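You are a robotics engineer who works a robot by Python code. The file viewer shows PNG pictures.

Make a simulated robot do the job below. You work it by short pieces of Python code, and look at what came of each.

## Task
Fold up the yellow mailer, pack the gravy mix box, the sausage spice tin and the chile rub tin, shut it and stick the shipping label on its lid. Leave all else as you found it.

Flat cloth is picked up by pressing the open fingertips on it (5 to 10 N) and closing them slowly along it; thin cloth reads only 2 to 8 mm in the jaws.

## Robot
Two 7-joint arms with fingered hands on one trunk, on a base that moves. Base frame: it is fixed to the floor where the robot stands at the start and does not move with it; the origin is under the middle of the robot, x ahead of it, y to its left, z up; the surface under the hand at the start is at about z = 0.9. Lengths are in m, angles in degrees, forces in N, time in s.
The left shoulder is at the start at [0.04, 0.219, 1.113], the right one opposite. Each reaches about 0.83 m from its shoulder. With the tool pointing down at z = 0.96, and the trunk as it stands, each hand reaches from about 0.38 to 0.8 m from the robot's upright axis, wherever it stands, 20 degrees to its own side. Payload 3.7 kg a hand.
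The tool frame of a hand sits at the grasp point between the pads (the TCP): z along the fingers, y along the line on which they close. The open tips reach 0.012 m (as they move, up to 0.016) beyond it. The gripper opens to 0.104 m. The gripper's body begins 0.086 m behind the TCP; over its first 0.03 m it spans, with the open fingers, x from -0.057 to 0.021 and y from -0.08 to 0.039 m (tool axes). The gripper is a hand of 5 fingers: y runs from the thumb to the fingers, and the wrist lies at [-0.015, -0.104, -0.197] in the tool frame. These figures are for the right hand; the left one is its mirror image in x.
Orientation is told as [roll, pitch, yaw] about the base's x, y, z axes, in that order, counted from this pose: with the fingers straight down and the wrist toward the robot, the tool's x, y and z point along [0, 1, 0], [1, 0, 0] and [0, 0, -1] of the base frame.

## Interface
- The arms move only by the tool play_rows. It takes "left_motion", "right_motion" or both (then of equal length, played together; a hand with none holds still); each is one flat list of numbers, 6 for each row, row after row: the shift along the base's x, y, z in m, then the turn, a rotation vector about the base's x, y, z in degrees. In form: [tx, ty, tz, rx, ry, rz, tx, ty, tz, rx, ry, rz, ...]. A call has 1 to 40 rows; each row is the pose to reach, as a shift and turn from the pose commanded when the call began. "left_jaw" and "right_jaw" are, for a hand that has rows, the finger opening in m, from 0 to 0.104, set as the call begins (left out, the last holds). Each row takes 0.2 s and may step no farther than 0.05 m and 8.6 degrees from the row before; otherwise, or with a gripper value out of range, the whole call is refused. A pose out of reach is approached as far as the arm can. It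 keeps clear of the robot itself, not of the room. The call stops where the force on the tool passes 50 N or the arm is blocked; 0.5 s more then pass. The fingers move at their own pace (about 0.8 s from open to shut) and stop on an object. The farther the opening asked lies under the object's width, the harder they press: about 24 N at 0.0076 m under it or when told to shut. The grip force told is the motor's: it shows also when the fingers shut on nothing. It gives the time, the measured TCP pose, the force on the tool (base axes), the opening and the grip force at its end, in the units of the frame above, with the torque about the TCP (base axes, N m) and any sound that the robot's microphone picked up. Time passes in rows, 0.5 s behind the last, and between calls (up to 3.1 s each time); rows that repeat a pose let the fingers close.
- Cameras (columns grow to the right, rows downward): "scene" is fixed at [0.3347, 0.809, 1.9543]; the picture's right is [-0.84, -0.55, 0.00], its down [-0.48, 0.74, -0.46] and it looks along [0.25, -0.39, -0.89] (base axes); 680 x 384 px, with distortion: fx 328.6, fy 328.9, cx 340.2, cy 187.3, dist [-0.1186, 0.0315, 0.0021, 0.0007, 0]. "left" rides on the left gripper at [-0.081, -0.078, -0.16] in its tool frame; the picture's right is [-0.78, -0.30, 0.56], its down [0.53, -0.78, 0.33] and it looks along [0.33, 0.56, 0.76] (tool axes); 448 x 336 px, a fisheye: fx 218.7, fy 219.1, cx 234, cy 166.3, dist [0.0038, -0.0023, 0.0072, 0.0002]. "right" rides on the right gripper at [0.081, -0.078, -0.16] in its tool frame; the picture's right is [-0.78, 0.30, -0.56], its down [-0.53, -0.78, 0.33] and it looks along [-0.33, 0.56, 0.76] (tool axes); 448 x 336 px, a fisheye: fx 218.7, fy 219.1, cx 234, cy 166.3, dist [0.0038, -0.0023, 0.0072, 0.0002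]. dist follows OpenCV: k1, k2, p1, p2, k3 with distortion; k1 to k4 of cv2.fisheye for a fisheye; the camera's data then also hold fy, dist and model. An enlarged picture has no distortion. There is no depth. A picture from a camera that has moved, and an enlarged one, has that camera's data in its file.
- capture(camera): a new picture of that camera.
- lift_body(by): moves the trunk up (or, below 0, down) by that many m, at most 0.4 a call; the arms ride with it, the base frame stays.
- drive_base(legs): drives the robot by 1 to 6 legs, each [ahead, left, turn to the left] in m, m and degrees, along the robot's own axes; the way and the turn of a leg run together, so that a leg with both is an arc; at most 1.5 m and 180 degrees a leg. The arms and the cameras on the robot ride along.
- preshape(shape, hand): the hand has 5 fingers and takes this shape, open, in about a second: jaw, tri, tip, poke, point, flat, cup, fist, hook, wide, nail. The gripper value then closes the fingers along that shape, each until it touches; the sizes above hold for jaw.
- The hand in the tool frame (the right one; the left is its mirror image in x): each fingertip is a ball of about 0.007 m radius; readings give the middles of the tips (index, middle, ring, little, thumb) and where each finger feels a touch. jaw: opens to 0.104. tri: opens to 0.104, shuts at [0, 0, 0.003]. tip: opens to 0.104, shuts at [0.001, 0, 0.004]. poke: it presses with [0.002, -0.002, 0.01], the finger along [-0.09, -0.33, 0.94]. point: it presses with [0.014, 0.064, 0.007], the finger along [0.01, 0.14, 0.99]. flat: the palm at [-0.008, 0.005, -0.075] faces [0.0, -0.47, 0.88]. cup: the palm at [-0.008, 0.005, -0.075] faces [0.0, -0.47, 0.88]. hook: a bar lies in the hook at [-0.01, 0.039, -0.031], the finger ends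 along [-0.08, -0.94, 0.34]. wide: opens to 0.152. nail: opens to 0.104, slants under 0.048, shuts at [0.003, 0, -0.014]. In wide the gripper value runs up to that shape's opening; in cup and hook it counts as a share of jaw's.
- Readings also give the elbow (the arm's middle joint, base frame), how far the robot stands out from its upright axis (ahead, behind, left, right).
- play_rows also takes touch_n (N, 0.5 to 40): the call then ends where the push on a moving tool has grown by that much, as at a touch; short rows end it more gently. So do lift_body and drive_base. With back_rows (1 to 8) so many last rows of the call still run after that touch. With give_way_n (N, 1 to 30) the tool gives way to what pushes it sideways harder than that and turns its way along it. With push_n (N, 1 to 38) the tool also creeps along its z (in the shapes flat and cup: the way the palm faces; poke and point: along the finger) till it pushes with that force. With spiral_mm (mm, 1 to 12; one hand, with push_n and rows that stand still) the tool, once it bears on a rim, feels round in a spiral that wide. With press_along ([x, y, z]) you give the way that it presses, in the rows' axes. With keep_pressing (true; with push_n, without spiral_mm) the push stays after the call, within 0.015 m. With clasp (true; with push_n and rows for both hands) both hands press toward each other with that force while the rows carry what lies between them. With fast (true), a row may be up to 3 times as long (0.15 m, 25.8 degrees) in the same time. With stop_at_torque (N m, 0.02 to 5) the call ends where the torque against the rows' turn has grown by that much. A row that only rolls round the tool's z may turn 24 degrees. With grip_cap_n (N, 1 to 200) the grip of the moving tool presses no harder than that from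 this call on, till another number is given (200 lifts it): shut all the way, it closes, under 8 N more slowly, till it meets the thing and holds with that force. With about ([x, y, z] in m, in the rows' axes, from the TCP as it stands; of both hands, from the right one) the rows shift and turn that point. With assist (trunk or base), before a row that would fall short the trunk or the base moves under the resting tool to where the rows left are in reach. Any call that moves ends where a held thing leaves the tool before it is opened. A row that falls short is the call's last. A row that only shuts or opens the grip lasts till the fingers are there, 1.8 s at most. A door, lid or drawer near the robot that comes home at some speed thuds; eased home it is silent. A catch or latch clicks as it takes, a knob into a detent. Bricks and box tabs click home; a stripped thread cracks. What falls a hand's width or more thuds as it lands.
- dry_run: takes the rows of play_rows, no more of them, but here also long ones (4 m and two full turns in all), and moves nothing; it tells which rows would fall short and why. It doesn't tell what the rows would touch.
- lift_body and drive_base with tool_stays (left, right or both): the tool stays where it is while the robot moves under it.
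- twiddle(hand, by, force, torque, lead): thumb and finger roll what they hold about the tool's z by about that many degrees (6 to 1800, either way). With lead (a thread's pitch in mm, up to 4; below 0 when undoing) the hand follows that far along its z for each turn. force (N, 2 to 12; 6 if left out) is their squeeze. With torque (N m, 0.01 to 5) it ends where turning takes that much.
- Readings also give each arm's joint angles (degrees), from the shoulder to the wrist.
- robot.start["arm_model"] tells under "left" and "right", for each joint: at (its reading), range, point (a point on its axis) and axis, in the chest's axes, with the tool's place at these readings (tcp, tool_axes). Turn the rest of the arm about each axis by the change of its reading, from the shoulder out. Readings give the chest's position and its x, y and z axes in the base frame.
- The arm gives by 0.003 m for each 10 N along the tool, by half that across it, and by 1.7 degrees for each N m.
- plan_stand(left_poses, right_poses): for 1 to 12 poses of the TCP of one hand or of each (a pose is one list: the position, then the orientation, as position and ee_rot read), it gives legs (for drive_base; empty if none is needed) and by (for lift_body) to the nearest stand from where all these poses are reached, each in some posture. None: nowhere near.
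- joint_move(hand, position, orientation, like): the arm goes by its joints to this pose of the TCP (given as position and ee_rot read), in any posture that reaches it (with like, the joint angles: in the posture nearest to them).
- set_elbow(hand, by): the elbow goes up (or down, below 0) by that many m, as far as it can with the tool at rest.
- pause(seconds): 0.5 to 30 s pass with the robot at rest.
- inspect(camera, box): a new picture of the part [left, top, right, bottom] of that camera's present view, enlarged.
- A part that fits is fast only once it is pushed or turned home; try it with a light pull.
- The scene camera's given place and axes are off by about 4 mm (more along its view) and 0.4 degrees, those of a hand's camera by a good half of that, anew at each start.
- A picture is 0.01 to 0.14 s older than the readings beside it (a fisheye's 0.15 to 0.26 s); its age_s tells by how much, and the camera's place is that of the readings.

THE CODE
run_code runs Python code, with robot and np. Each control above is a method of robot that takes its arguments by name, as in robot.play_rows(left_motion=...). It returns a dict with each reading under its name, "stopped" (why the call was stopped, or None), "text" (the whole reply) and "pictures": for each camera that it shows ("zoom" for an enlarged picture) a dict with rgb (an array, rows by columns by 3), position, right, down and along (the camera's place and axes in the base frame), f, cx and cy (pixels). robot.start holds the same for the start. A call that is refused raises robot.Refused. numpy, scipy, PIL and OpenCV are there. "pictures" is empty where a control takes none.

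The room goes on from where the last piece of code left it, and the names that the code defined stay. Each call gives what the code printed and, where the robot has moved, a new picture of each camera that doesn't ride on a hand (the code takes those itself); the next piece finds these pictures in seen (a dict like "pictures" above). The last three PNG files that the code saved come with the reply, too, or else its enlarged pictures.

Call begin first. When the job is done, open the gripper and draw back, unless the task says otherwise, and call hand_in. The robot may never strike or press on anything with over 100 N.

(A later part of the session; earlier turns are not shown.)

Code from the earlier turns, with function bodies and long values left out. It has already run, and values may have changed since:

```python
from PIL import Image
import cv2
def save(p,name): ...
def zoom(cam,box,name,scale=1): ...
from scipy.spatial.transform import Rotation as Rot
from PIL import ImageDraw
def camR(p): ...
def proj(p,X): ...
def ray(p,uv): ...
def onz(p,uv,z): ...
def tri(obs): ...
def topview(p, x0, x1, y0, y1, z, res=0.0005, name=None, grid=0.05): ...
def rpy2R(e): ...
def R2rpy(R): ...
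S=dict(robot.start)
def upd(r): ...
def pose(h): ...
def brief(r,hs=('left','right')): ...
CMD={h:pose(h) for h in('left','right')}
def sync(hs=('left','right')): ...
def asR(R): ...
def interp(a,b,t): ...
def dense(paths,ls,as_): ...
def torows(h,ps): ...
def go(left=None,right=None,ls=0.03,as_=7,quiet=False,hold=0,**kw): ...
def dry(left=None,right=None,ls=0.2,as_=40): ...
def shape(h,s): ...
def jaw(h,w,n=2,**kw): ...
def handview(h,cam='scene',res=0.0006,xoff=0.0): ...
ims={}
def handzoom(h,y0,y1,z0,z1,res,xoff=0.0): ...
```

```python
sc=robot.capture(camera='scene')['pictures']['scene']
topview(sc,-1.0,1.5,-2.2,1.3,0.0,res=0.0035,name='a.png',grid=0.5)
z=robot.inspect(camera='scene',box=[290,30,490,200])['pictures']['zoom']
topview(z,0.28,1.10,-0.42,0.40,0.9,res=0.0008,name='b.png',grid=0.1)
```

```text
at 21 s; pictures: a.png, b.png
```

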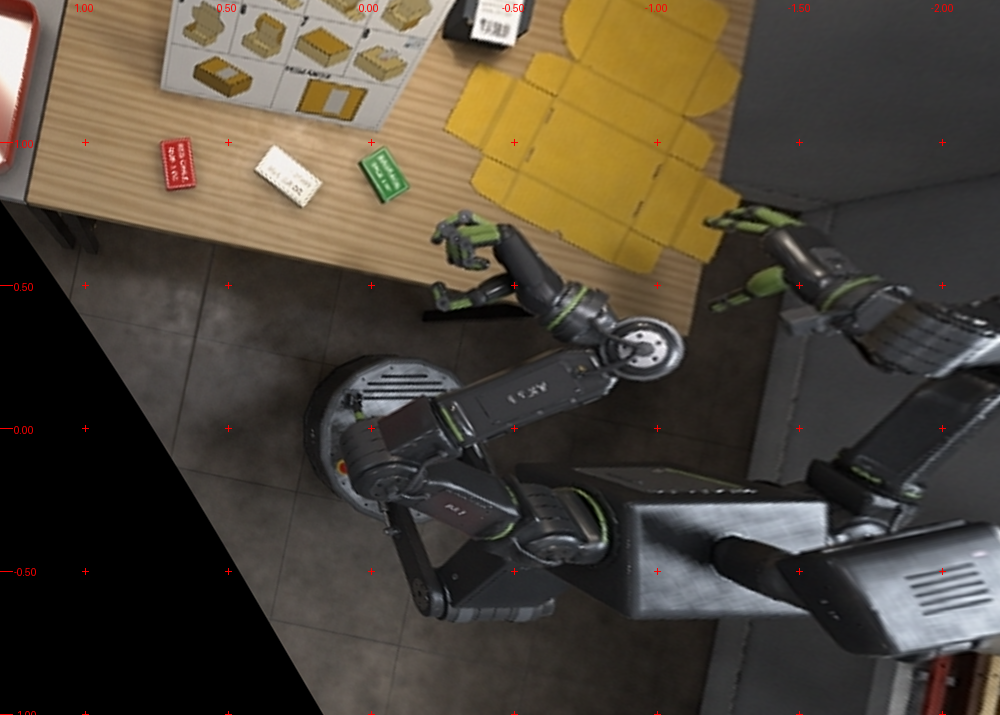

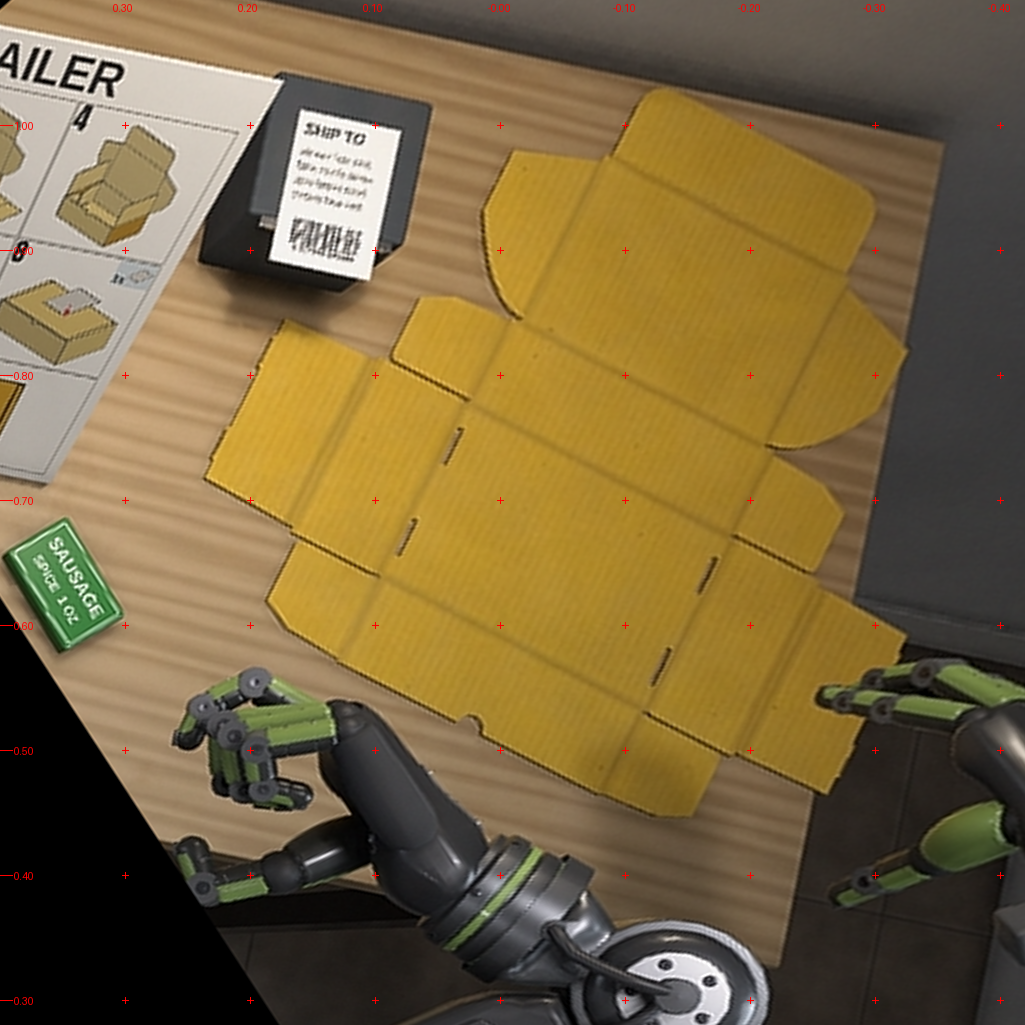

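```python
TC=np.array([0.327,-0.222,0.9]); TH=-11.4
RT=Rot.from_euler('z',TH,degrees=True).as_matrix()
def T2B(p): return TC+np.array(p,float)@RT.T
def B2T(p): return (np.array(p,float)-TC)@RT
def RTr(e): return RT@rpy2R(e)     # table-frame rpy -> base matrix
def tpose(h):
    p,R=pose(h); return np.round(B2T(p),4),np.round(R2rpy(RT.T@R),1)
def tips(h):
    p,R=pose(h); return np.round(B2T(p+np.array(S[h+'_fingertips'])@R.T),4)
def FT(h,key='_contact_force'): return np.round(np.array(S[h+key])@RT,1)
def brief(r,hs=('left','right')):
    for h in hs:
        p,e=tpose(h); print(h,'p',p.tolist(),'r',e.tolist(),'F',FT(h).tolist(),'idx',tips(h)[0].tolist(),'w',S[h+'_gripper_width'],'g',S[h+'_finger_force'])
    if r.get('stopped'): print('STOPPED:',r['stopped'])
def W(p,e,off=(0,0,0)):
    "waypoint: tool point off (tool frame) at table-frame p with table-frame rpy e (or matrix in table frame)"
    e=np.array(e,float); R=RT@(rpy2R(e) if e.shape==(3,) else e)
    return (T2B(p)-R@np.array(off,float),R)
def rel(h,d,base=None):
    p,R=CMD[h] if base is None else base
    return (p+RT@np.array(d,float),R)
def base_now():
    x,y,th=S['robot x, y, heading']; t=B2T([x,y,0.9]); return t[0],t[1],th-TH
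def drive_to(a,l,hd=0,**kw):
    x,y,th=S['robot x, y, heading']; t=T2B([a,l,0]); d=t[:2]-[x,y]; c,s=np.cos(np.radians(th)),np.sin(np.radians(th))
    legs=[[float(c*d[0]+s*d[1]),float(-s*d[0]+c*d[1]),0.0]]
    if abs(hd+TH-th)>0.5: legs.append([0,0,float(hd+TH-th)])
    r=upd(robot.drive_base(legs=legs,**kw)); sync(); print('base',np.round(base_now(),3),r['stopped']); return r
def ttop(p,a0,a1,l0,l1,z=0.0,res=0.0006,name=None,grid=0.05,marks=()):
    As=np.arange(a1,a0,-res); Ls=np.arange(l1,l0,-res)
    A,L=np.meshgrid(As,Ls,indexing='ij')
    uv=proj(p,T2B(np.c_[A.ravel(),L.ravel(),np.full(A.size,z)])).reshape(*A.shape,2).astype(np.float32)
    im=Image.fromarray(cv2.remap(p['rgb'].astype(np.uint8),uv[...,0],uv[...,1],cv2.INTER_CUBIC)); d=ImageDraw.Draw(im)
    if grid:
        for x in np.arange(np.ceil(a0/grid)*grid,a1,grid):
            r=(a1-x)/res; d.text((2,r-5),'%.2f'%x,fill=(255,0,0))
            for y in np.arange(np.ceil(l0/grid)*grid,l1,grid):
                c=(l1-y)/res; d.line([(c-3,r),(c+3,r)],fill=(255,0,0)); d.line([(c,r-3),(c,r+3)],fill=(255,0,0))
        for y in np.arange(np.ceil(l0/grid)*grid,l1,grid):
            c=(l1-y)/res; d.text((c-12,2),'%.2f'%y,fill=(255,0,0))
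    for poly in marks:
        d.line([((l1-q[1])/res,(a1-q[0])/res) for q in poly],fill=(0,0,255))
    if name: im.save(name)
    return im
go(left=[([0.42,0.36,1.15],[0,0,0])],right=[([0.42,-0.30,1.15],[0,0,0])])
r=upd(robot.lift_body(by=0.10)); sync()
drive_to(-0.42,0.20,0)
shape('left','jaw'); shape('right','jaw'); brief(r); print(S['chest position'],S['trunk travel left (down, up)'])
```

```text
left p [-0.0231, 0.5878, 0.2514] r [0.3, -0.2, 11.5] F [0.3, 0.8, 0.6] idx [0.0063, 0.5927, 0.2658] w 0.0449 g 0.2
right p [0.1045, -0.0609, 0.2492] r [0.0, 0.1, 11.4] F [-0.1, 0.4, 0.2] idx [0.1596, -0.0434, 0.246] w 0.1034 g 0.0
left joints allow a turn about the tool's z of: [100.0, -110.0] | right joints allow a turn about the tool's z of: [120.0, -30.0]
base [-0.419  0.196 -0.4  ] None
left p [0.0016, 0.5579, 0.3527] r [0.1, -0.2, -0.0] F [0.2, -0.7, 0.3] idx [0.0597, 0.5523, 0.3499] w 0.1034 g 0.1
right p [-0.0032, -0.1045, 0.3497] r [-0.1, 0.1, -0.2] F [0.8, -0.6, -0.3] idx [0.0543, -0.0984, 0.3465] w 0.1038 g 0.0
[-0.0432, 0.056, 1.2122] [-0.449, 0.022]
at 30 s; pictures: scene
```

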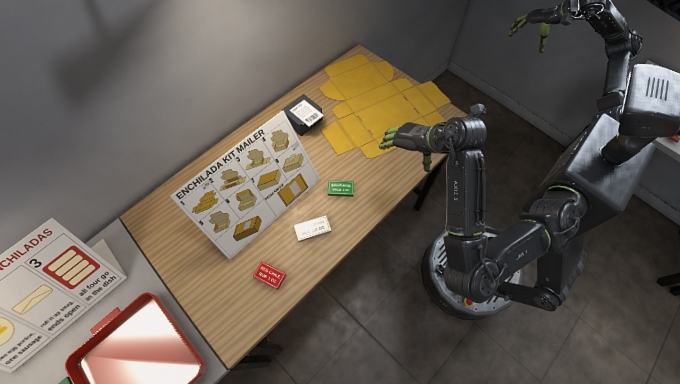

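```python
shape('right','point')
IDX={'right':np.array([0.0133,0.0645,-0.0012]),'left':np.array([-0.0133,0.0645,-0.0012])}
print(S['right_fingertips'])
def touch(h,d=(0,0,-0.05),n=2.0,ls=0.004,**kw):
    return go(**{h:[rel(h,d)]},ls=ls,touch_n=n,**kw)
for a,l in[(0.06,0.28),(0.22,0.22)]:
    go(right=[W([a,l,0.06],[0,10,15],IDX['right']),W([a,l,0.03],[0,10,15],IDX['right'])],quiet=True)
    r=touch('right',(0,0,-0.04),2.0,0.002)
    r=upd(robot.pause(seconds=0.6)); brief(r,['right'])
    go(right=[rel('right',(0,0,0.05))],quiet=True)
print(r['text'])
q=robot.capture(camera='right')['pictures']['right']; save(q,'a.png')
```

```text
[[0.0143, 0.0619, 0.0002], [-0.0103, -0.0084, -0.0521], [-0.0251, -0.0099, -0.0587], [-0.0364, -0.0106, -0.0606], [0.0178, 0.0317, -0.026]]
right joints allow a turn about the tool's z of: [120.0, -50.0]
right p [0.0046, 0.249, 0.0169] r [0.0, 10.1, 15.0] F [-0.1, -0.5, -0.4] idx [0.0597, 0.2786, 0.0058] w 0.0961 g 0.0
STOPPED: stopped in row 14 (right hand): the force on the tool changed by as much as was asked; the commanded pose now lies on the row's line, as far along as the tool got
right_touch: [[0.0133, 0.0651, 0.0063], -, -, -, -] | right joints allow a turn about the tool's z of: [120.0, -50.0] | stopped in row 14 (right hand): the force on the tool changed by as much as was asked; the commanded pose now lies on the row's line, as far along as the tool got
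right p [0.0044, 0.2488, 0.0171] r [0.0, 10.1, 15.0] F [-0.7, -0.1, 1.1] idx [0.0615, 0.2785, 0.0065] w 0.0 g 0.0
right joints allow a turn about the tool's z of: [120.0, -50.0]
right joints allow a turn about the tool's z of: [80.0, -20.0]
right p [0.1597, 0.1923, 0.0194] r [0.0, 10.1, 15.0] F [0.3, -0.4, 1.9] idx [0.2152, 0.2215, 0.0084] w 0.0 g 0.1
STOPPED: stopped in row 12 (right hand): the force on the tool changed by as much as was asked; the commanded pose now lies on the row's line, as far along as the tool got
right_touch: [[0.0119, 0.0671, 0.0054], -, -, -, -] | right joints allow a turn about the tool's z of: [80.0, -20.0] | stopped in row 12 (right hand): the force on the tool changed by as much as was asked; the commanded pose now lies on the row's line, as far along as the tool got
right p [0.1597, 0.1922, 0.0195] r [0.0, 10.1, 15.0] F [-1.3, -0.6, 2.2] idx [0.2151, 0.2215, 0.0085] w 0.0 g 0.1
right joints allow a turn about the tool's z of: [80.0, -20.0]
time_s: 46.7
left_position: [0.4389, 0.3256, 1.2534]
left_ee_rot: [0.1, -0.2, -11.4]
left_contact_force: [-1.0, 0.1, 0.1]
left_mean force: [-0.11, 0.01, 0.03]
left_torque: [-0.02, 0.0, -0.02]
left_gripper_width: 0.1034
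left_finger_force: 0.0
left_shape: jaw
left_fingertips: [[-0.0056, 0.0581, 0.003], [0.0109, 0.0591, 0.0044], [0.0269, 0.0594, -0.0002], [0.0425, 0.0571, -0.0188], [0.0002, -0.0599, 0.0021]]
left_joint angles: [125.8, 74.4, -84.1, 108.5, 90.8, -94.5, 34.1]
left_elbow: [0.1818, 0.5424, 1.2805]
right_position: [0.5215, -0.0651, 0.9195]
right_ee_rot: [0.0, 10.1, 3.6]
right_contact_force: [-1.4, -0.3, 2.2]
right_mean force: [-0.77, -0.26, 1.47]
right_torque: [0.0, -0.07, 0.0]
right_gripper_width: 0.0
right_finger_force: 0.1
right_shape: point
right_fingertips: [[0.0139, 0.0621, 0.0001], [-0.0098, -0.0072, -0.0588], [-0.0256, -0.0096, -0.0622], [-0.0367, -0.0098, -0.0671], [0.0177, 0.0297, -0.0268]]
right_touch: [[0.0116, 0.066, 0.0057], -, -, -, -]
right_joint angles: [83.7, 14.4, -96.0, 72.8, -114.4, 62.3, -129.4]
right_elbow: [0.2434, -0.2872, 1.1821]
trunk travel left (down, up): [-0.454, 0.017]
robot x, y, heading: [-0.0448, 0.0528, -11.8]
stands out: [0.648, 0.303, 0.588, 0.345]
chest position: [-0.0422, 0.058, 1.2171]
chest axes: [[0.9796, -0.2011, -0.0022], [0.2011, 0.9796, -0.0016], [0.0025, 0.0012, 1.0]]
at 48 s; pictures: scene, a.png
```

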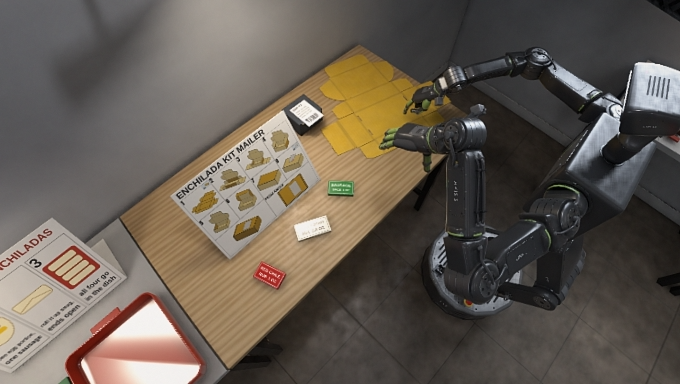

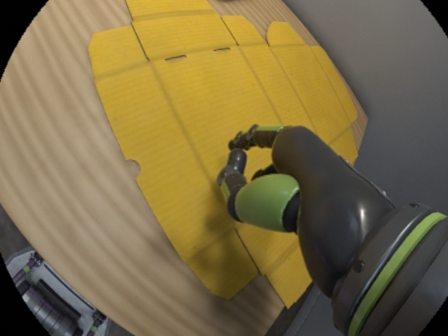

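```python
_go=go
def cleantext(r):
    keep=[]
    for l in r['text'].split('\n'):
        if any(l.startswith(k) for k in ('time_s','left_pos','left_ee','left_con','left_tor','left_gri','left_finger_f','left_fingertips','left_sha','left_joi','left_elb','right_pos','right_ee','right_con','right_tor','right_gri','right_finger_f','right_fingertips','right_sha','right_joi','right_elb','trunk tr','robot x','stands out','chest ','left joints allow','right joints allow','stopped in row')): continue
        keep.append(l)
    return ' | '.join(keep)
def go(left=None,right=None,ls=0.03,as_=7,quiet=False,hold=0,**kw):
    paths={h:w for h,w in(('left',left),('right',right)) if w is not None}
    D=dense(paths,ls,as_); hs=list(D)
    for h in hs: D[h]+=[D[h][-1]]*hold
    n=len(D[hs[0]]); r=None
    for s in range(0,n,40):
        a={h+'_motion':torows(h,D[h][s:s+40]) for h in hs}
        r=upd(robot.play_rows(**a,**kw))
        bad=False
        for h in hs:
            tgt=D[h][s:s+40][-1]; pm,Rm=pose(h)
            e=np.linalg.norm(pm-tgt[0]); ea=np.degrees(Rot.from_matrix(Rm@tgt[1].T).magnitude())
            if r['stopped'] or 'push_n' in kw or 'give_way_n' in kw: CMD[h]=(pm,Rm)
            elif e>0.008 or ea>3.5: CMD[h]=(pm,Rm); bad=True; print('OFF',h,round(e,4),round(ea,1))
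            else: CMD[h]=tgt
        t=cleantext(r)
        if t and (not quiet or 'sound' in t or 'hear' in t or bad or 'short' in t): print('   ',t)
        if r['stopped'] or bad: break
    r['bad']=bad
    if not quiet or r['stopped']: brief(r,hs)
    return r
def mosaic(a0,a1,l0,l1,z=0.0,res=0.0005,tile=0.22):
    out=np.zeros((len(np.arange(a1,a0,-res)),len(np.arange(l1,l0,-res)),3),np.uint8)
    As=np.arange(a1,a0,-res); Ls=np.arange(l1,l0,-res); n=int(tile/res)
    for i in range(0,len(As),n):
        for j in range(0,len(Ls),n):
            A,L=np.meshgrid(As[i:i+n],Ls[j:j+n],indexing='ij'); X=T2B(np.c_[A.ravel(),L.ravel(),np.full(A.size,z)])
            uv=proj(robot.start['pictures']['scene'],X[::37]); 
            box=[int(max(0,uv[:,0].min()-3)),int(max(0,uv[:,1].min()-3)),int(min(680,uv[:,0].max()+4)),int(min(384,uv[:,1].max()+4))]
            p=robot.inspect(camera='scene',box=box)['pictures']['zoom']
            uv=proj(p,X).reshape(*A.shape,2).astype(np.float32)
            out[i:i+n,j:j+n]=cv2.remap(p['rgb'].astype(np.uint8),uv[...,0],uv[...,1],cv2.INTER_CUBIC)
    return out
go(left=[W([0.0,0.62,0.25],[0,0,0])],right=[W([0.0,-0.15,0.25],[0,0,0])],quiet=True)
M=mosaic(0.0,0.70,-0.08,0.56,0.001,0.0005)
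# rotate into the blank's own axes
c=((0.56-0.238)/0.0005,(0.70-0.285)/0.0005)
Mr=cv2.warpAffine(M,cv2.getRotationMatrix2D(c,15.5,1),(M.shape[1],M.shape[0]),flags=cv2.INTER_CUBIC)
Image.fromarray(Mr[30:1180]).save('a.png'); print(c)
```

```text
(644.0000000000001, 829.9999999999999)
at 51 s; pictures: scene, a.png
```

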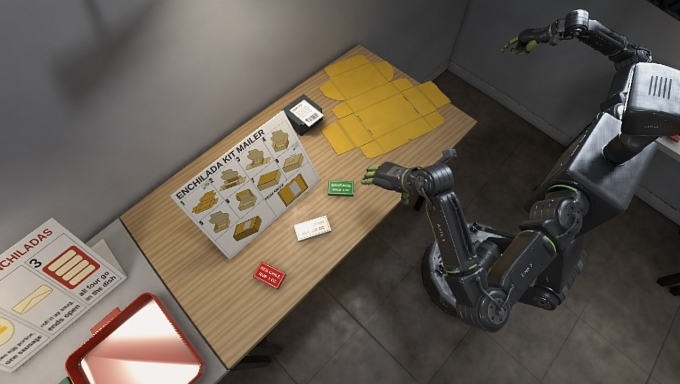

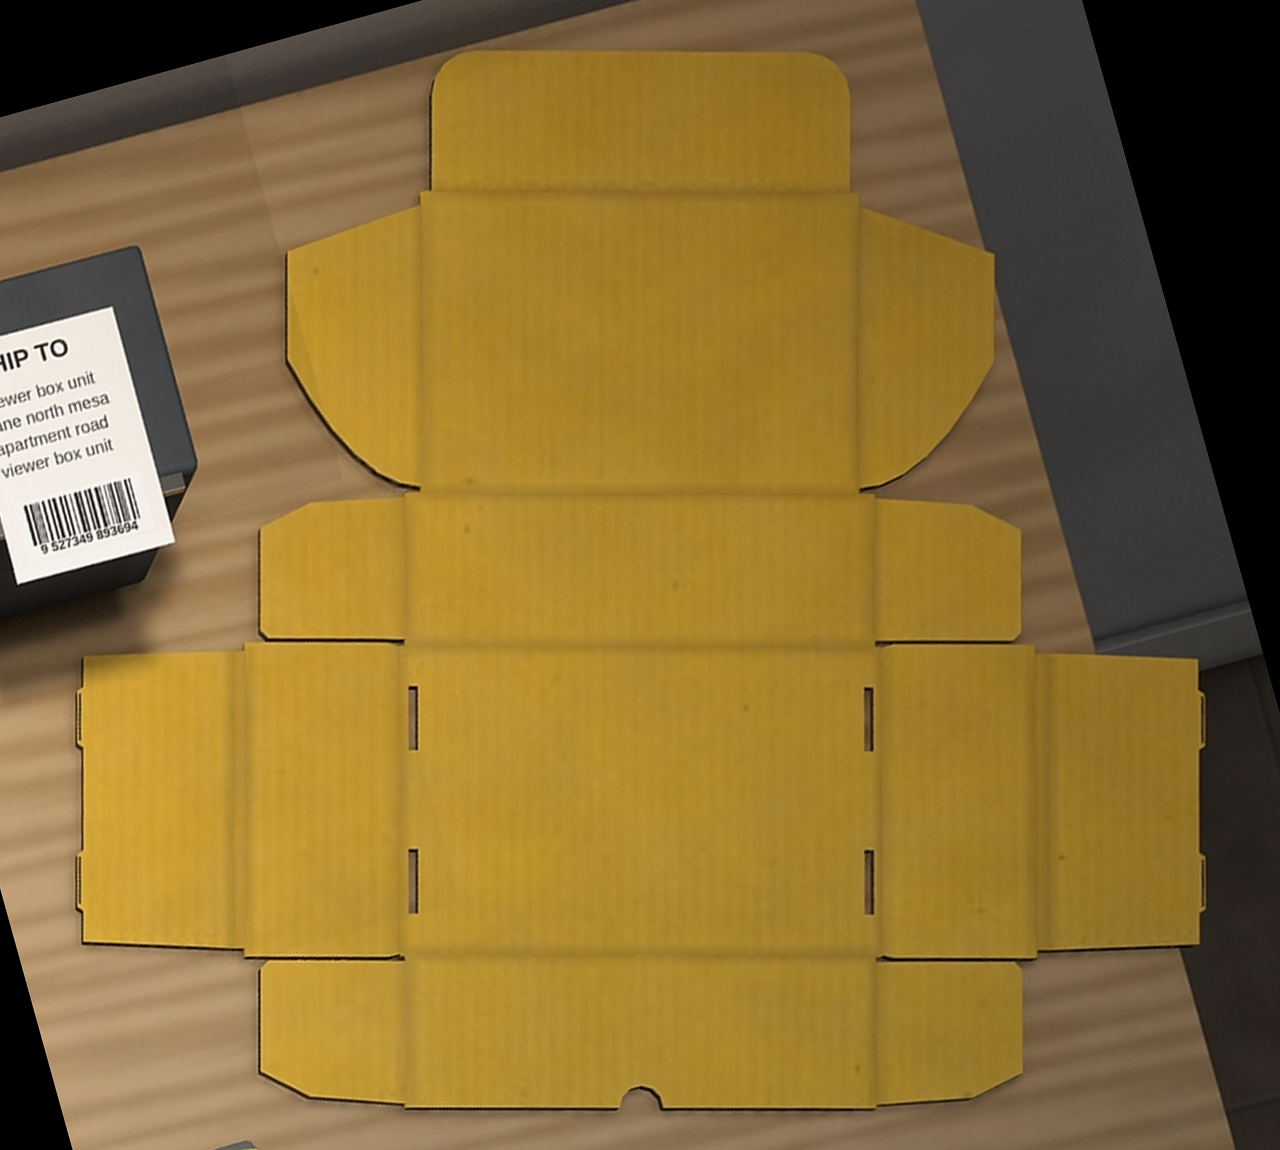

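```python
TC[2]=0.8993
BX=[0.285,0.240,-15.5]
def RM(bx=None):
    bx=BX if bx is None else bx
    return Rot.from_euler('z',bx[2],degrees=True).as_matrix()
def M2T(p,bx=None):
    bx=BX if bx is None else bx
    return np.array([bx[0],bx[1],0])+np.array(p,float)@RM(bx).T
def T2M(p,bx=None):
    bx=BX if bx is None else bx
    return (np.array(p,float)-np.array([bx[0],bx[1],0]))@RM(bx)
def WM(p,e,off=(0,0,0),bx=None):
    e=np.array(e,float); R=rpy2R(e) if e.shape==(3,) else e
    return W(M2T(p,bx),RM(bx)@R,off)
shape('right','jaw')
drive_to(-0.36,0.22,0)
BX1=[0.100,0.165,0]
dry(left=[WM([-0.015,0.19,0.06],[0,0,0]),WM([-0.015,0.19,0.013],[0,0,0]),WM([-0.015,0.19,0.013],[0,0,0],bx=BX1)],
    right=[WM([-0.0,-0.085,0.06],[0,0,20]),WM([-0.0,-0.085,0.013],[0,0,20]),WM([-0.0,-0.085,0.013],[0,0,20],bx=BX1)])
```

```text
base [-0.362  0.223  0.   ] None
every row is in reach
left fingertips at the last pose, as now bent (base frame): [[0.534, 0.09, 0.91], [0.539, 0.107, 0.909], [0.542, 0.122, 0.913], [0.543, 0.138, 0.932], [0.42, 0.12, 0.911]]
right fingertips at the last pose, as now bent (base frame): [[0.492, -0.149, 0.908], [0.499, -0.165, 0.908], [0.502, -0.181, 0.912], [0.5, -0.197, 0.93], [0.379, -0.172, 0.911]]
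at 54 s; pictures: scene
```

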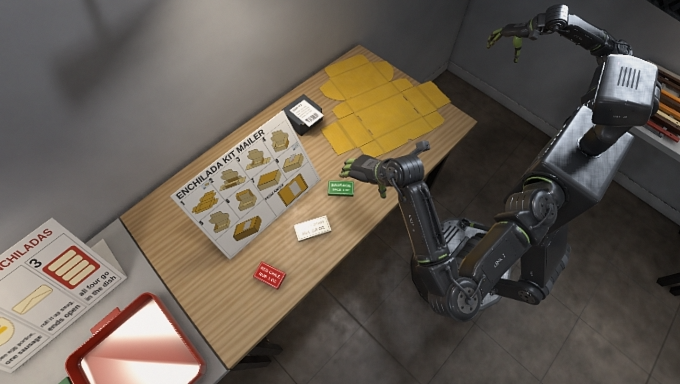

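```python
go(left=[WM([-0.015,0.19,0.15],[0,0,0]),WM([-0.015,0.19,0.025],[0,0,0])],
   right=[WM([-0.0,-0.085,0.15],[0,0,20]),WM([-0.0,-0.085,0.025],[0,0,20])])
for h in('left','right'):
    touch(h,(0,0,-0.025),3.0,0.002)
go(left=[(None,None)]*5,right=[(None,None)]*5,push_n=7)
print(tips('left'),tips('right'))
```

```text
left p [0.3186, 0.4268, 0.027] r [0.3, 0.0, -15.4] F [0.0, -0.2, -0.9] idx [0.3732, 0.406, 0.024] w 0.1033 g 0.1
right p [0.2589, 0.155, 0.0258] r [0.2, 0.0, 4.6] F [0.7, 0.7, -0.3] idx [0.3144, 0.1655, 0.0229] w 0.0967 g 0.1
    left_touch: [-, [0.0088, 0.0619, 0.0118], -, -, -]
left p [0.3187, 0.425, 0.0157] r [0.2, -0.3, -15.5] F [-1.0, -1.2, 1.1] idx [0.3732, 0.4041, 0.013] w 0.1038 g 0.0
STOPPED: stopped in row 8 (left hand): the force on the tool changed by as much as was asked; the commanded pose now lies on the row's line, as far along as the tool got
    left_touch: [-, [0.0085, 0.0614, 0.011], -, -, -] | right_touch: [-, [-0.0098, 0.0618, 0.0109], -, -, -]
right p [0.2598, 0.1545, 0.0147] r [0.2, 0.0, 4.4] F [0.4, 0.4, 1.6] idx [0.3166, 0.1651, 0.0116] w 0.0968 g 0.0
STOPPED: stopped in row 8 (right hand): the force on the tool changed by as much as was asked; the commanded pose now lies on the row's line, as far along as the tool got
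    left_mean force: [-0.69, 0.25, 3.87] | left_touch: [-, [0.0089, 0.0607, 0.0109], -, -, [-0.0003, -0.0603, 0.009]] | right_mean force: [-1.49, -0.22, 4.7] | right_touch: [-, [-0.0099, 0.062, 0.0122], -, -, -]
left p [0.319, 0.4255, 0.0143] r [0.3, -1.0, -15.6] F [-1.4, -0.5, 6.0] idx [0.3735, 0.4045, 0.0123] w 0.1034 g 0.1
right p [0.2593, 0.1549, 0.0142] r [0.2, -0.8, 4.6] F [-1.1, -0.0, 5.4] idx [0.3162, 0.1657, 0.0119] w 0.0973 g 0.1
[[0.3735 0.4045 0.0123]
 [0.3789 0.4202 0.011 ]
 [0.3834 0.4355 0.0157]
 [0.3851 0.4511 0.0343]
 [0.2614 0.4418 0.0112]] [[0.3162 0.1657 0.0119]
 [0.3196 0.1495 0.0108]
 [0.3216 0.1326 0.014 ]
 [0.3188 0.1159 0.0337]
 [0.1992 0.1501 0.0127]]
at 66 s; pictures: scene
```

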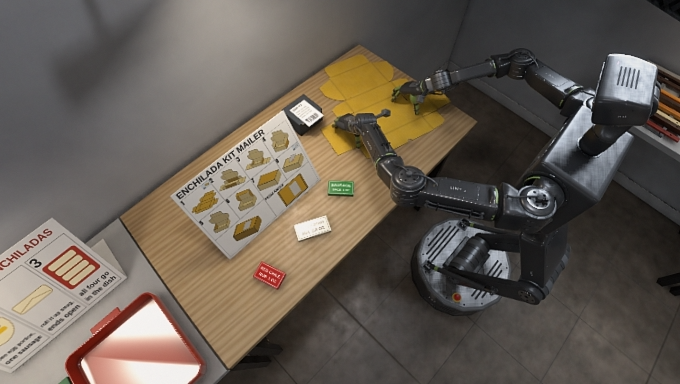

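```python
def carry(h,b0,b1,n=6):
    p,R=CMD[h]; pm=T2M(B2T(p),b0); Rm=RM(b0).T@RT.T@R; out=[]
    for t in np.linspace(0,1,n+1)[1:]:
        b=list(np.array(b0)+(np.array(b1)-np.array(b0))*t)
        out.append((T2B(M2T(pm,b)),RT@RM(b)@Rm))
    return out
go(left=carry('left',BX,BX1),right=carry('right',BX,BX1),ls=0.01,push_n=6)
go(left=[rel('left',(0,0,0.05)),W([0.05,0.55,0.2],[0,0,0])],right=[rel('right',(0,0,0.05)),W([0.03,-0.12,0.2],[0,0,0])])
BX=list(BX1)
def outline(bx=None):
    hw,hd=0.1198,0.077
    P=[[(-hd,-hw),(-hd,hw),(hd,hw),(hd,-hw),(-hd,-hw)],[(-hd,-.1175),(-.1535,-.1175),(-.1535,.1175),(-hd,.1175)],[(.078,hw),(.078,.1973),(-.078,.1973),(-.078,hw)],[(.078,-hw),(.078,-.1973),(-.078,-.1973),(-.078,-hw)],[(hd,-.1175),(.154,-.1175),(.154,.1175),(hd,.1175)]]
    return [[M2T([u,v,0],bx) for u,v in poly] for poly in P]
def scz(a0,a1,l0,l1,z0=0,z1=0.1):
    X=T2B([[a,l,z] for a in(a0,a1) for l in(l0,l1) for z in(z0,z1)])
    uv=proj(robot.start['pictures']['scene'],X)
    box=[int(max(0,uv[:,0].min())),int(max(0,uv[:,1].min())),int(min(680,uv[:,0].max()+1)),int(min(384,uv[:,1].max()+1))]
    return robot.inspect(camera='scene',box=box)['pictures']['zoom']
z=scz(-0.08,0.3,-0.12,0.45,0,0); ttop(z,-0.08,0.5,-0.14,0.48,0.002,0.0007,'a.png',marks=outline())
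```

```text
left_touch: [-, [0.0124, 0.0595, 0.0096], -, -, -] | right_touch: [-, [-0.0097, 0.0628, 0.0113], -, -, -]
left p [0.0867, 0.352, 0.0133] r [0.4, -1.6, 0.1] F [1.4, 0.1, 5.5] idx [0.1449, 0.3465, 0.0119] w 0.0971 g 0.0
right p [0.0983, 0.0767, 0.0144] r [0.1, -1.2, 20.0] F [2.4, 0.2, 5.2] idx [0.1502, 0.1023, 0.0125] w 0.0973 g 0.1
OFF left 0.0082 1.1
left p [0.0446, 0.5506, 0.1939] r [-0.3, 1.1, -0.1] F [0.6, 0.2, -0.3] idx [0.1026, 0.5449, 0.1898] w 0.0971 g 0.0
right p [0.031, -0.1204, 0.1966] r [0.4, 1.0, 0.1] F [0.8, 0.7, 0.1] idx [0.0884, -0.1141, 0.1925] w 0.0973 g 0.1
at 78 s; pictures: scene, a.png
```

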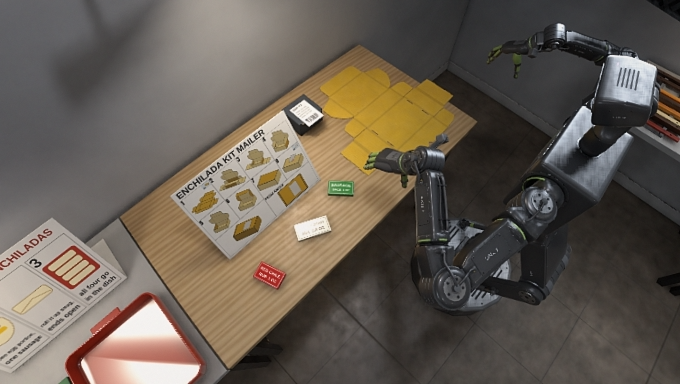

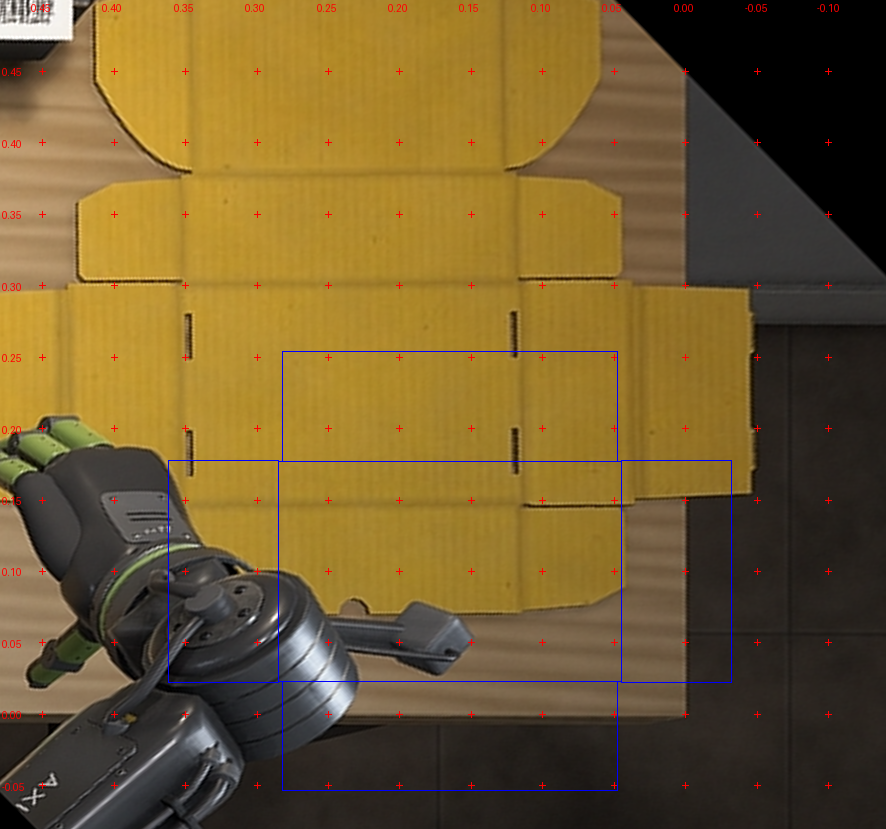

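```python
BX=[0.2245,0.233,0.0]
shape('left','flat'); shape('right','flat'); sync()
FL={'right':np.array([-0.021,0.097,-0.017]),'left':np.array([0.021,0.097,-0.017])}
go(left=[WM([0.04,0.22,0.10],[0,-10,0],FL['left']),WM([0.04,0.22,0.022],[0,-10,0],FL['left'])],
   right=[WM([0.04,-0.09,0.10],[0,-10,15],FL['right']),WM([0.04,-0.09,0.022],[0,-10,15],FL['right'])])
for h in('left','right'):
    touch(h,(0,0,-0.025),2.5,0.002)
go(left=[(None,None)]*8,right=[(None,None)]*8,push_n=6,press_along=[0,0,-1])
print(tips('left'),tips('right'))
```

```text
left p [0.1744, 0.4315, -0.0095] r [-0.1, -9.6, 0.0] F [0.8, 0.1, 0.0] idx [0.2629, 0.4197, 0.027] w 0.0002 g 0.1
right p [0.1678, 0.1402, -0.0125] r [-0.2, -9.9, 14.7] F [0.2, -1.0, 0.1] idx [0.2526, 0.1747, 0.0289] w 0.0959 g 0.1
left p [0.175, 0.4319, -0.0292] r [-0.2, -9.7, -0.1] F [-1.0, 0.3, 0.7] idx [0.2651, 0.4195, 0.0103] w 0.0002 g 0.0
STOPPED: stopped in row 11 (left hand): the force on the tool changed by as much as was asked; the commanded pose now lies on the row's line, as far along as the tool got
    left_touch: [-, [0.012, 0.1043, -0.0136], -, -, -] | right_touch: [-, [-0.0108, 0.1056, -0.0151], -, -, -]
right p [0.1688, 0.1414, -0.0298] r [-0.2, -10.2, 14.6] F [0.8, 0.1, 1.7] idx [0.2534, 0.1756, 0.0121] w 0.0959 g 0.0
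STOPPED: stopped in row 12 (right hand): the force on the tool changed by as much as was asked; the commanded pose now lies on the row's line, as far along as the tool got
    left_mean force: [-0.78, 0.29, 3.14] | left_touch: [[-0.0125, 0.0962, -0.0196], [0.0114, 0.1058, -0.0172], [0.0333, 0.0966, -0.0194], -, -] | right_mean force: [-0.29, -0.16, 4.54] | right_touch: [-, [-0.0107, 0.1061, -0.016], -, -, -]
left p [0.1745, 0.4322, -0.0324] r [-0.1, -10.5, -0.0] F [-0.6, 0.5, 3.3] idx [0.2659, 0.4192, 0.01] w 0.0002 g 0.0
right p [0.1692, 0.1415, -0.0328] r [-0.3, -11.2, 14.7] F [-1.2, -1.1, 6.2] idx [0.253, 0.1758, 0.0106] w 0.0 g 0.1
[[0.2659 0.4192 0.01  ]
 [0.2761 0.4431 0.0094]
 [0.2665 0.4657 0.0101]
 [0.2412 0.4868 0.0138]
 [0.2228 0.3915 0.0244]] [[0.253  0.1758 0.0106]
 [0.2703 0.1564 0.0071]
 [0.2656 0.1343 0.0094]
 [0.2474 0.1054 0.0173]
 [0.2043 0.1932 0.0239]]
at 94 s; pictures: scene
```

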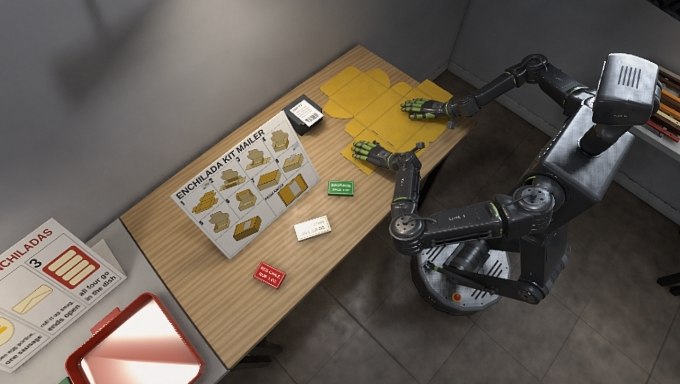

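```python
r=upd(robot.drive_base(legs=[[-0.07,0,0]],tool_stays='both')); brief(r); print(base_now()); sync()
go(left=carry('left',BX,BX1),right=carry('right',BX,BX1),ls=0.008,push_n=6,press_along=[0,0,-1])
z=scz(-0.08,0.3,-0.12,0.45,0,0); ttop(z,-0.08,0.4,-0.14,0.48,0.002,0.0008,'a.png',marks=outline(BX1))
```

```text
left p [0.1752, 0.4337, -0.0306] r [-0.1, -10.9, -0.2] F [-0.2, -0.9, 5.2] idx [0.2654, 0.4216, 0.011] w 0.0002 g 0.0
right p [0.1697, 0.1425, -0.0319] r [-0.4, -11.3, 14.6] F [-1.0, 0.2, 6.2] idx [0.2543, 0.1768, 0.0113] w 0.0 g 0.0
(np.float64(-0.4294967477517046), np.float64(0.22576081075046822), -0.1999999999999993)
    left_touch: [-, [0.0108, 0.1069, -0.0158], -, -, -] | right_touch: [-, [-0.0111, 0.1066, -0.0157], -, -, -] | right hand out of reach, approached as far as the arm can: row 18 (row 18: joint 5 at its end (1 is at the shoulder); short by 0.0 m and 0.0 degrees)
left p [0.0529, 0.3653, -0.034] r [-0.0, -12.1, 0.2] F [1.9, 2.0, 6.6] idx [0.1419, 0.3539, 0.0111] w 0.0959 g 0.1
right p [0.0448, 0.0734, -0.0341] r [-0.2, -12.2, 15.0] F [1.4, 0.5, 5.6] idx [0.1275, 0.1085, 0.0119] w 0.0 g 0.1
at 101 s; pictures: scene, a.png
```

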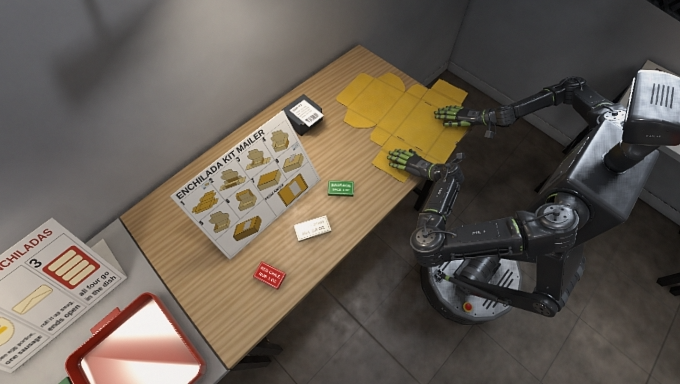

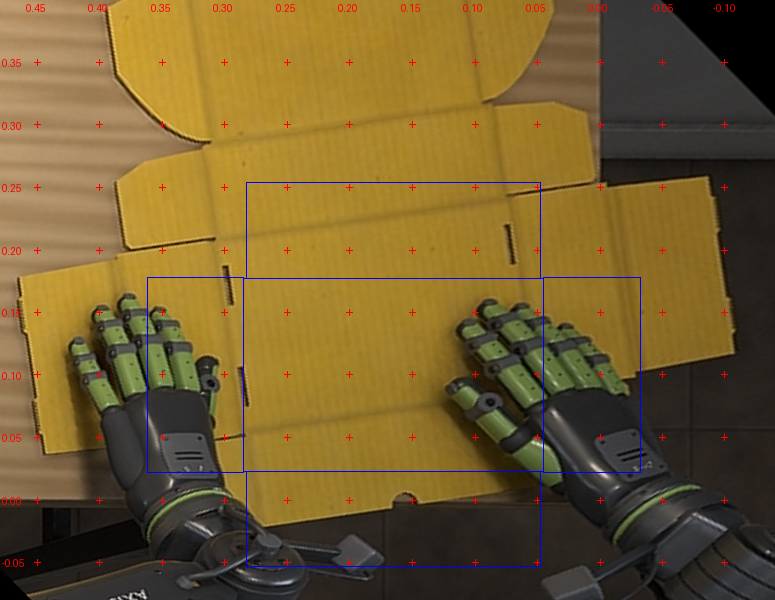

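```python
print(S['right_joint angles'],S['left_joint angles'],S['right_elbow'],S['left_elbow'])
BX=[0.150,0.178,8.5]; BX1=[0.100,0.135,0]
r=upd(robot.drive_base(legs=[[0,-0.07,0]],tool_stays='both')); print(base_now()); sync()
go(left=[(None,None)]*8,right=[(None,None)]*8,push_n=11,press_along=[0,0,-1])
go(left=carry('left',BX,BX1),right=carry('right',BX,BX1),ls=0.003,push_n=11,press_along=[0,0,-1])
print(tips('right'))
z=scz(-0.08,0.3,-0.12,0.45,0,0); ttop(z,-0.08,0.4,-0.18,0.48,0.002,0.0008,'a.png',marks=outline(BX1))
```

```text
[50.6, 51.9, -79.9, 117.2, -166.2, 55.3, -112.2] [60.3, 44.7, -91.8, 116.5, 10.3, -72.2, 88.4] [0.0591, -0.4048, 1.0904] [0.2756, 0.4555, 1.0999]
(np.float64(-0.4294967477517046), np.float64(0.22576081075046822), -0.1999999999999993)
    left_touch: [-, [0.0101, 0.1028, -0.0135], -, -, -] | right_touch: [-, [-0.0112, 0.1032, -0.0115], -, -, -] | right hand out of reach, approached as far as the arm can: row 1 (row 1: joint 5 at its end (1 is at the shoulder); short by 0.0 m and 0.0 degrees)
left p [0.0564, 0.3657, -0.0343] r [0.0, -13.5, 0.4] F [0.6, 0.7, 5.7] idx [0.1443, 0.3546, 0.013] w 0.0959 g 0.1
right p [0.0476, 0.073, -0.0315] r [-0.3, -13.4, 15.2] F [0.8, 1.1, 3.9] idx [0.1291, 0.1073, 0.0145] w 0.0958 g 0.1
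    left_touch: [-, [0.0118, 0.1047, -0.0153], -, -, -] | right_touch: [-, [-0.0111, 0.1036, -0.0133], -, -, -] | right hand out of reach, approached as far as the arm can: row 1 (row 1: joint 5 at its end (1 is at the shoulder); short by 0.003 m and 0.0 degrees)
left p [0.0547, 0.3656, -0.0352] r [0.1, -13.5, 0.3] F [-0.8, 0.9, 6.4] idx [0.1426, 0.3543, 0.0121] w 0.0959 g 0.0
right p [0.0467, 0.0733, -0.0332] r [-0.3, -13.0, 15.1] F [-0.3, -0.4, 1.4] idx [0.1286, 0.1076, 0.0122] w 0.0958 g 0.0
[[0.1286 0.1076 0.0122]
 [0.1442 0.0879 0.0075]
 [0.1419 0.0664 0.0119]
 [0.1237 0.0373 0.0189]
 [0.0794 0.1238 0.0252]]
at 106 s; pictures: scene, a.png
```

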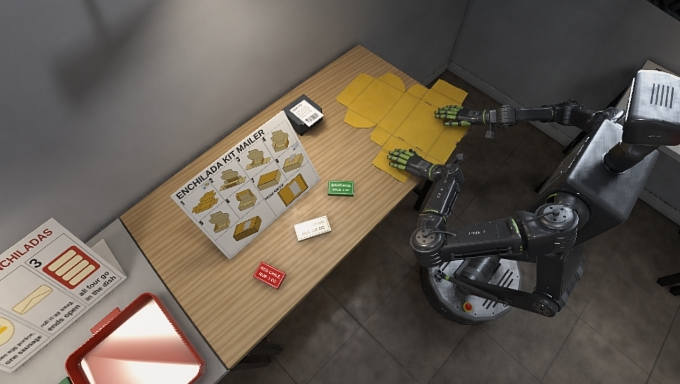

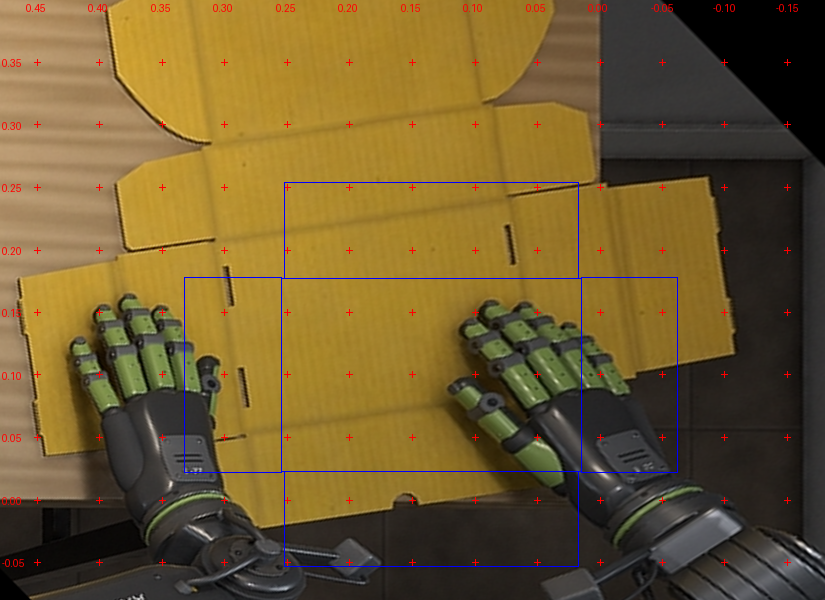

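```python
go(left=[rel('left',(0.02,0,0.08))],right=[rel('right',(0.03,0,0.10))])
from scipy.optimize import least_squares
AM=robot.start['arm_model']
def chest():
    return np.array(S['chest position']),np.array(S['chest axes']).T
def fk(h,q,ch=None):
    m=AM[h]; R=np.eye(3); t=np.zeros(3); pts=[]
    for i in range(7):
        ax=np.array(m['axis'][i]); ax=ax/np.linalg.norm(ax); pt=np.array(m['point'][i])
        pts.append(R@pt+t)
        Ri=Rot.from_rotvec(ax*np.radians(q[i]-m['at'][i])).as_matrix()
        t=R@(pt-Ri@pt)+t; R=R@Ri
    c,Rc=chest() if ch is None else ch
    return c+Rc@(R@np.array(m['tcp'])+t), Rc@R@np.array(m['tool_axes']).T, c+np.array(pts)@Rc.T
for h in('left','right'):
    p,R,pts=fk(h,S[h+'_joint angles']); print(h,p-pose(h)[0],Rot.from_matrix(R@pose(h)[1].T).as_rotvec(degrees=True),pts[3],S[h+'_elbow'],S[h+'_joint angles'])
RNG=np.array(AM['left']['range'])
def ik(h,p,R,q0,ch=None,qref=None,wr=0.0005):
    qref=np.array(q0 if qref is None else qref,float)
    def f(q):
        a,b,_=fk(h,q,ch)
        return np.r_[(a-p)*10,Rot.from_matrix(b@R.T).as_rotvec()*2,(q-qref)*wr*np.pi/180*20]
    s=least_squares(f,np.clip(q0,RNG[:,0]+2.1,RNG[:,1]-2.1),bounds=(RNG[:,0]+2,RNG[:,1]-2),x_scale=30)
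    e=f(s.x); return np.round(s.x,1),round(np.linalg.norm(e[:3])/10,4),round(np.degrees(np.linalg.norm(e[3:6])/2),1)
QN=[85,50,-85,100,50,-70,70]
wp=W([0.05,-0.05,0.2],[0,0,10]); print(ik('right',*wp,QN))
```

```text
left p [0.0726, 0.3655, 0.0393] r [0.0, -12.1, -0.0] F [-0.0, 0.2, 0.1] idx [0.1615, 0.3538, 0.0844] w 0.0959 g 0.1
right p [0.0783, 0.0726, 0.0661] r [-0.4, -12.8, 14.9] F [0.2, 0.6, 0.2] idx [0.1604, 0.1067, 0.1112] w 0.0958 g 0.0
left [-0.00144237 -0.00144495  0.00339839] [ 0.13758757 -0.14866884  0.01687103] [0.29097954 0.45280607 1.13633023] [0.2899, 0.4542, 1.1346] [69.2, 45.8, -87.2, 120.0, 22.6, -76.2, 82.2]
right [-0.00316099 -0.00150356  0.00311791] [ 0.05959899 -0.08796065  0.00263017] [ 0.06477133 -0.37493928  1.03804704] [0.0634, -0.3722, 1.0362] [39.0, 42.6, -43.6, 120.4, -151.4, 73.4, -139.6]
(array([ 92.7,  67.8, -77.6, 115.6,  74.3, -73.8,  39.4]), np.float64(0.0), np.float64(0.0))
at 108 s; pictures: scene
```

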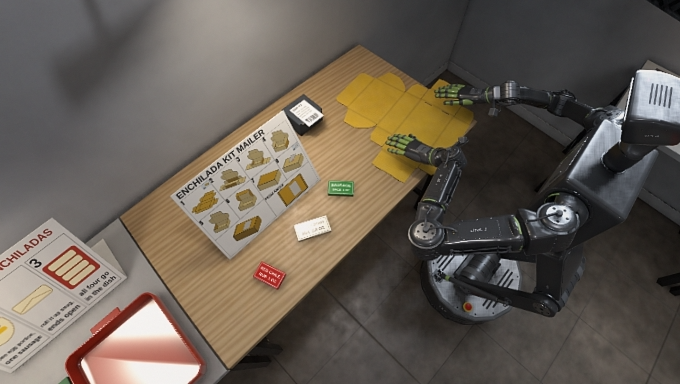

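```python
def jmove(h,wp,like=None):
    a=dict(hand=h,position=[float(v) for v in wp[0]],orientation=[float(v) for v in R2rpy(wp[1])])
    if like is not None: a['like']=[float(v) for v in like]
    r=upd(robot.joint_move(**a)); sync([h]); brief(r,[h]); print(S[h+'_joint angles'],cleantext(r)); return r
go(right=[W([0.10,-0.12,0.25],[0,-10,10])],quiet=True)
wp=W([0.10,-0.15,0.25],[0,-10,10]); q,e1,e2=ik('right',*wp,QN); print(q,e1,e2)
try: jmove('right',wp,q)
except robot.Refused as e: print(e)
```

```text
[ 92.6  74.3 -72.9 100.8  80.4 -64.   18.2] 0.0 0.0
right p [0.1001, -0.1494, 0.2491] r [-0.1, -9.9, 10.0] F [-0.4, 0.0, 0.1] idx [0.187, -0.1221, 0.2897] w 0.0958 g 0.1
[85.2, 74.2, -65.1, 101.5, 78.9, -65.1, 17.9]
at 116 s; pictures: scene
```

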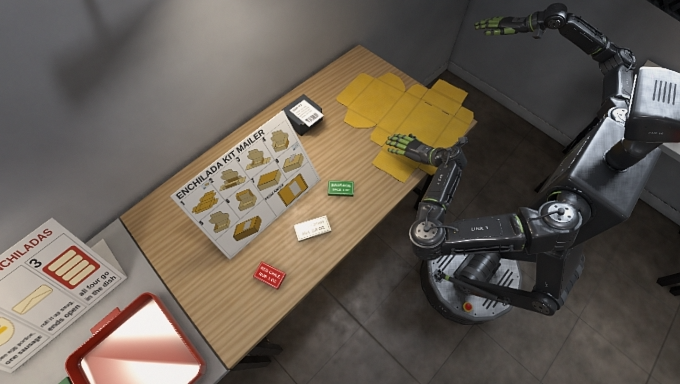

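```python
drive_to(-0.44,0.16,0)
def drag(b1,lp,rp,ly=0,ry=15,n=9,pit=-10):
    global BX
    a={}
    if lp is not None: a['left']=[WM([*lp,0.07],[0,pit,ly],FL['left']),WM([*lp,0.022],[0,pit,ly],FL['left'])]
    if rp is not None: a['right']=[WM([*rp,0.07],[0,pit,ry],FL['right']),WM([*rp,0.022],[0,pit,ry],FL['right'])]
    go(**a,quiet=True)
    for h in a: go(**{h:[rel(h,(0,0,-0.03))]},ls=0.002,touch_n=2.5,quiet=True)
    go(**{h:[(None,None)]*10 for h in a},push_n=n,press_along=[0,0,-1])
    go(**{h:carry(h,BX,b1) for h in a},ls=0.004,push_n=n,press_along=[0,0,-1])
    BX=list(b1)
drag(BX1,(0.05,0.20),(0.05,-0.07))
z=scz(-0.08,0.3,-0.12,0.45,0,0); ttop(z,-0.08,0.4,-0.18,0.48,0.002,0.0008,'a.png',marks=outline(BX1))
```

```text
base [-0.443  0.159 -0.1  ] None
left p [0.0814, 0.3515, -0.0306] r [-0.2, -10.7, 8.3] F [-0.1, 0.4, 1.0] idx [0.1721, 0.353, 0.0124] w 0.0959 g 0.1
STOPPED: stopped in row 12 (left hand): the force on the tool changed by as much as was asked; the commanded pose now lies on the row's line, as far along as the tool got
right p [0.1146, 0.1022, -0.029] r [-0.1, -10.2, 23.7] F [-0.7, -0.9, 0.8] idx [0.1923, 0.1491, 0.0121] w 0.0958 g 0.0
STOPPED: stopped in row 12 (right hand): the force on the tool changed by as much as was asked; the commanded pose now lies on the row's line, as far along as the tool got
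    left_mean force: [-1.35, 0.4, 5.9] | left_touch: [[-0.0116, 0.0945, -0.0195], [0.0112, 0.1065, -0.0164], [0.0324, 0.0961, -0.0189], -, -] | right_mean force: [-0.87, -0.38, 6.07] | right_touch: [[0.0123, 0.095, -0.019], [-0.0106, 0.1064, -0.0159], [-0.0333, 0.0958, -0.0181], -, -]
left p [0.0837, 0.3511, -0.0355] r [0.0, -12.3, 8.5] F [-1.7, 0.7, 9.8] idx [0.1738, 0.3528, 0.0091] w 0.0002 g 0.2
right p [0.1161, 0.1031, -0.0329] r [-0.2, -11.9, 23.8] F [0.2, 0.1, 9.3] idx [0.1932, 0.1498, 0.012] w 0.0958 g 0.0
    left_touch: [-, [0.0117, 0.1059, -0.0156], -, -, -] | right_touch: [-, [-0.0114, 0.1048, -0.0151], -, -, -]
left p [0.0605, 0.3179, -0.0337] r [-0.2, -12.2, 1.3] F [2.5, 4.4, 8.6] idx [0.1489, 0.3084, 0.0114] w 0.096 g 0.0
right p [0.0567, 0.067, -0.0335] r [-0.3, -12.1, 15.8] F [1.6, 0.9, 9.9] idx [0.1393, 0.1026, 0.0116] w 0.0958 g 0.1
at 134 s; pictures: scene, a.png
```

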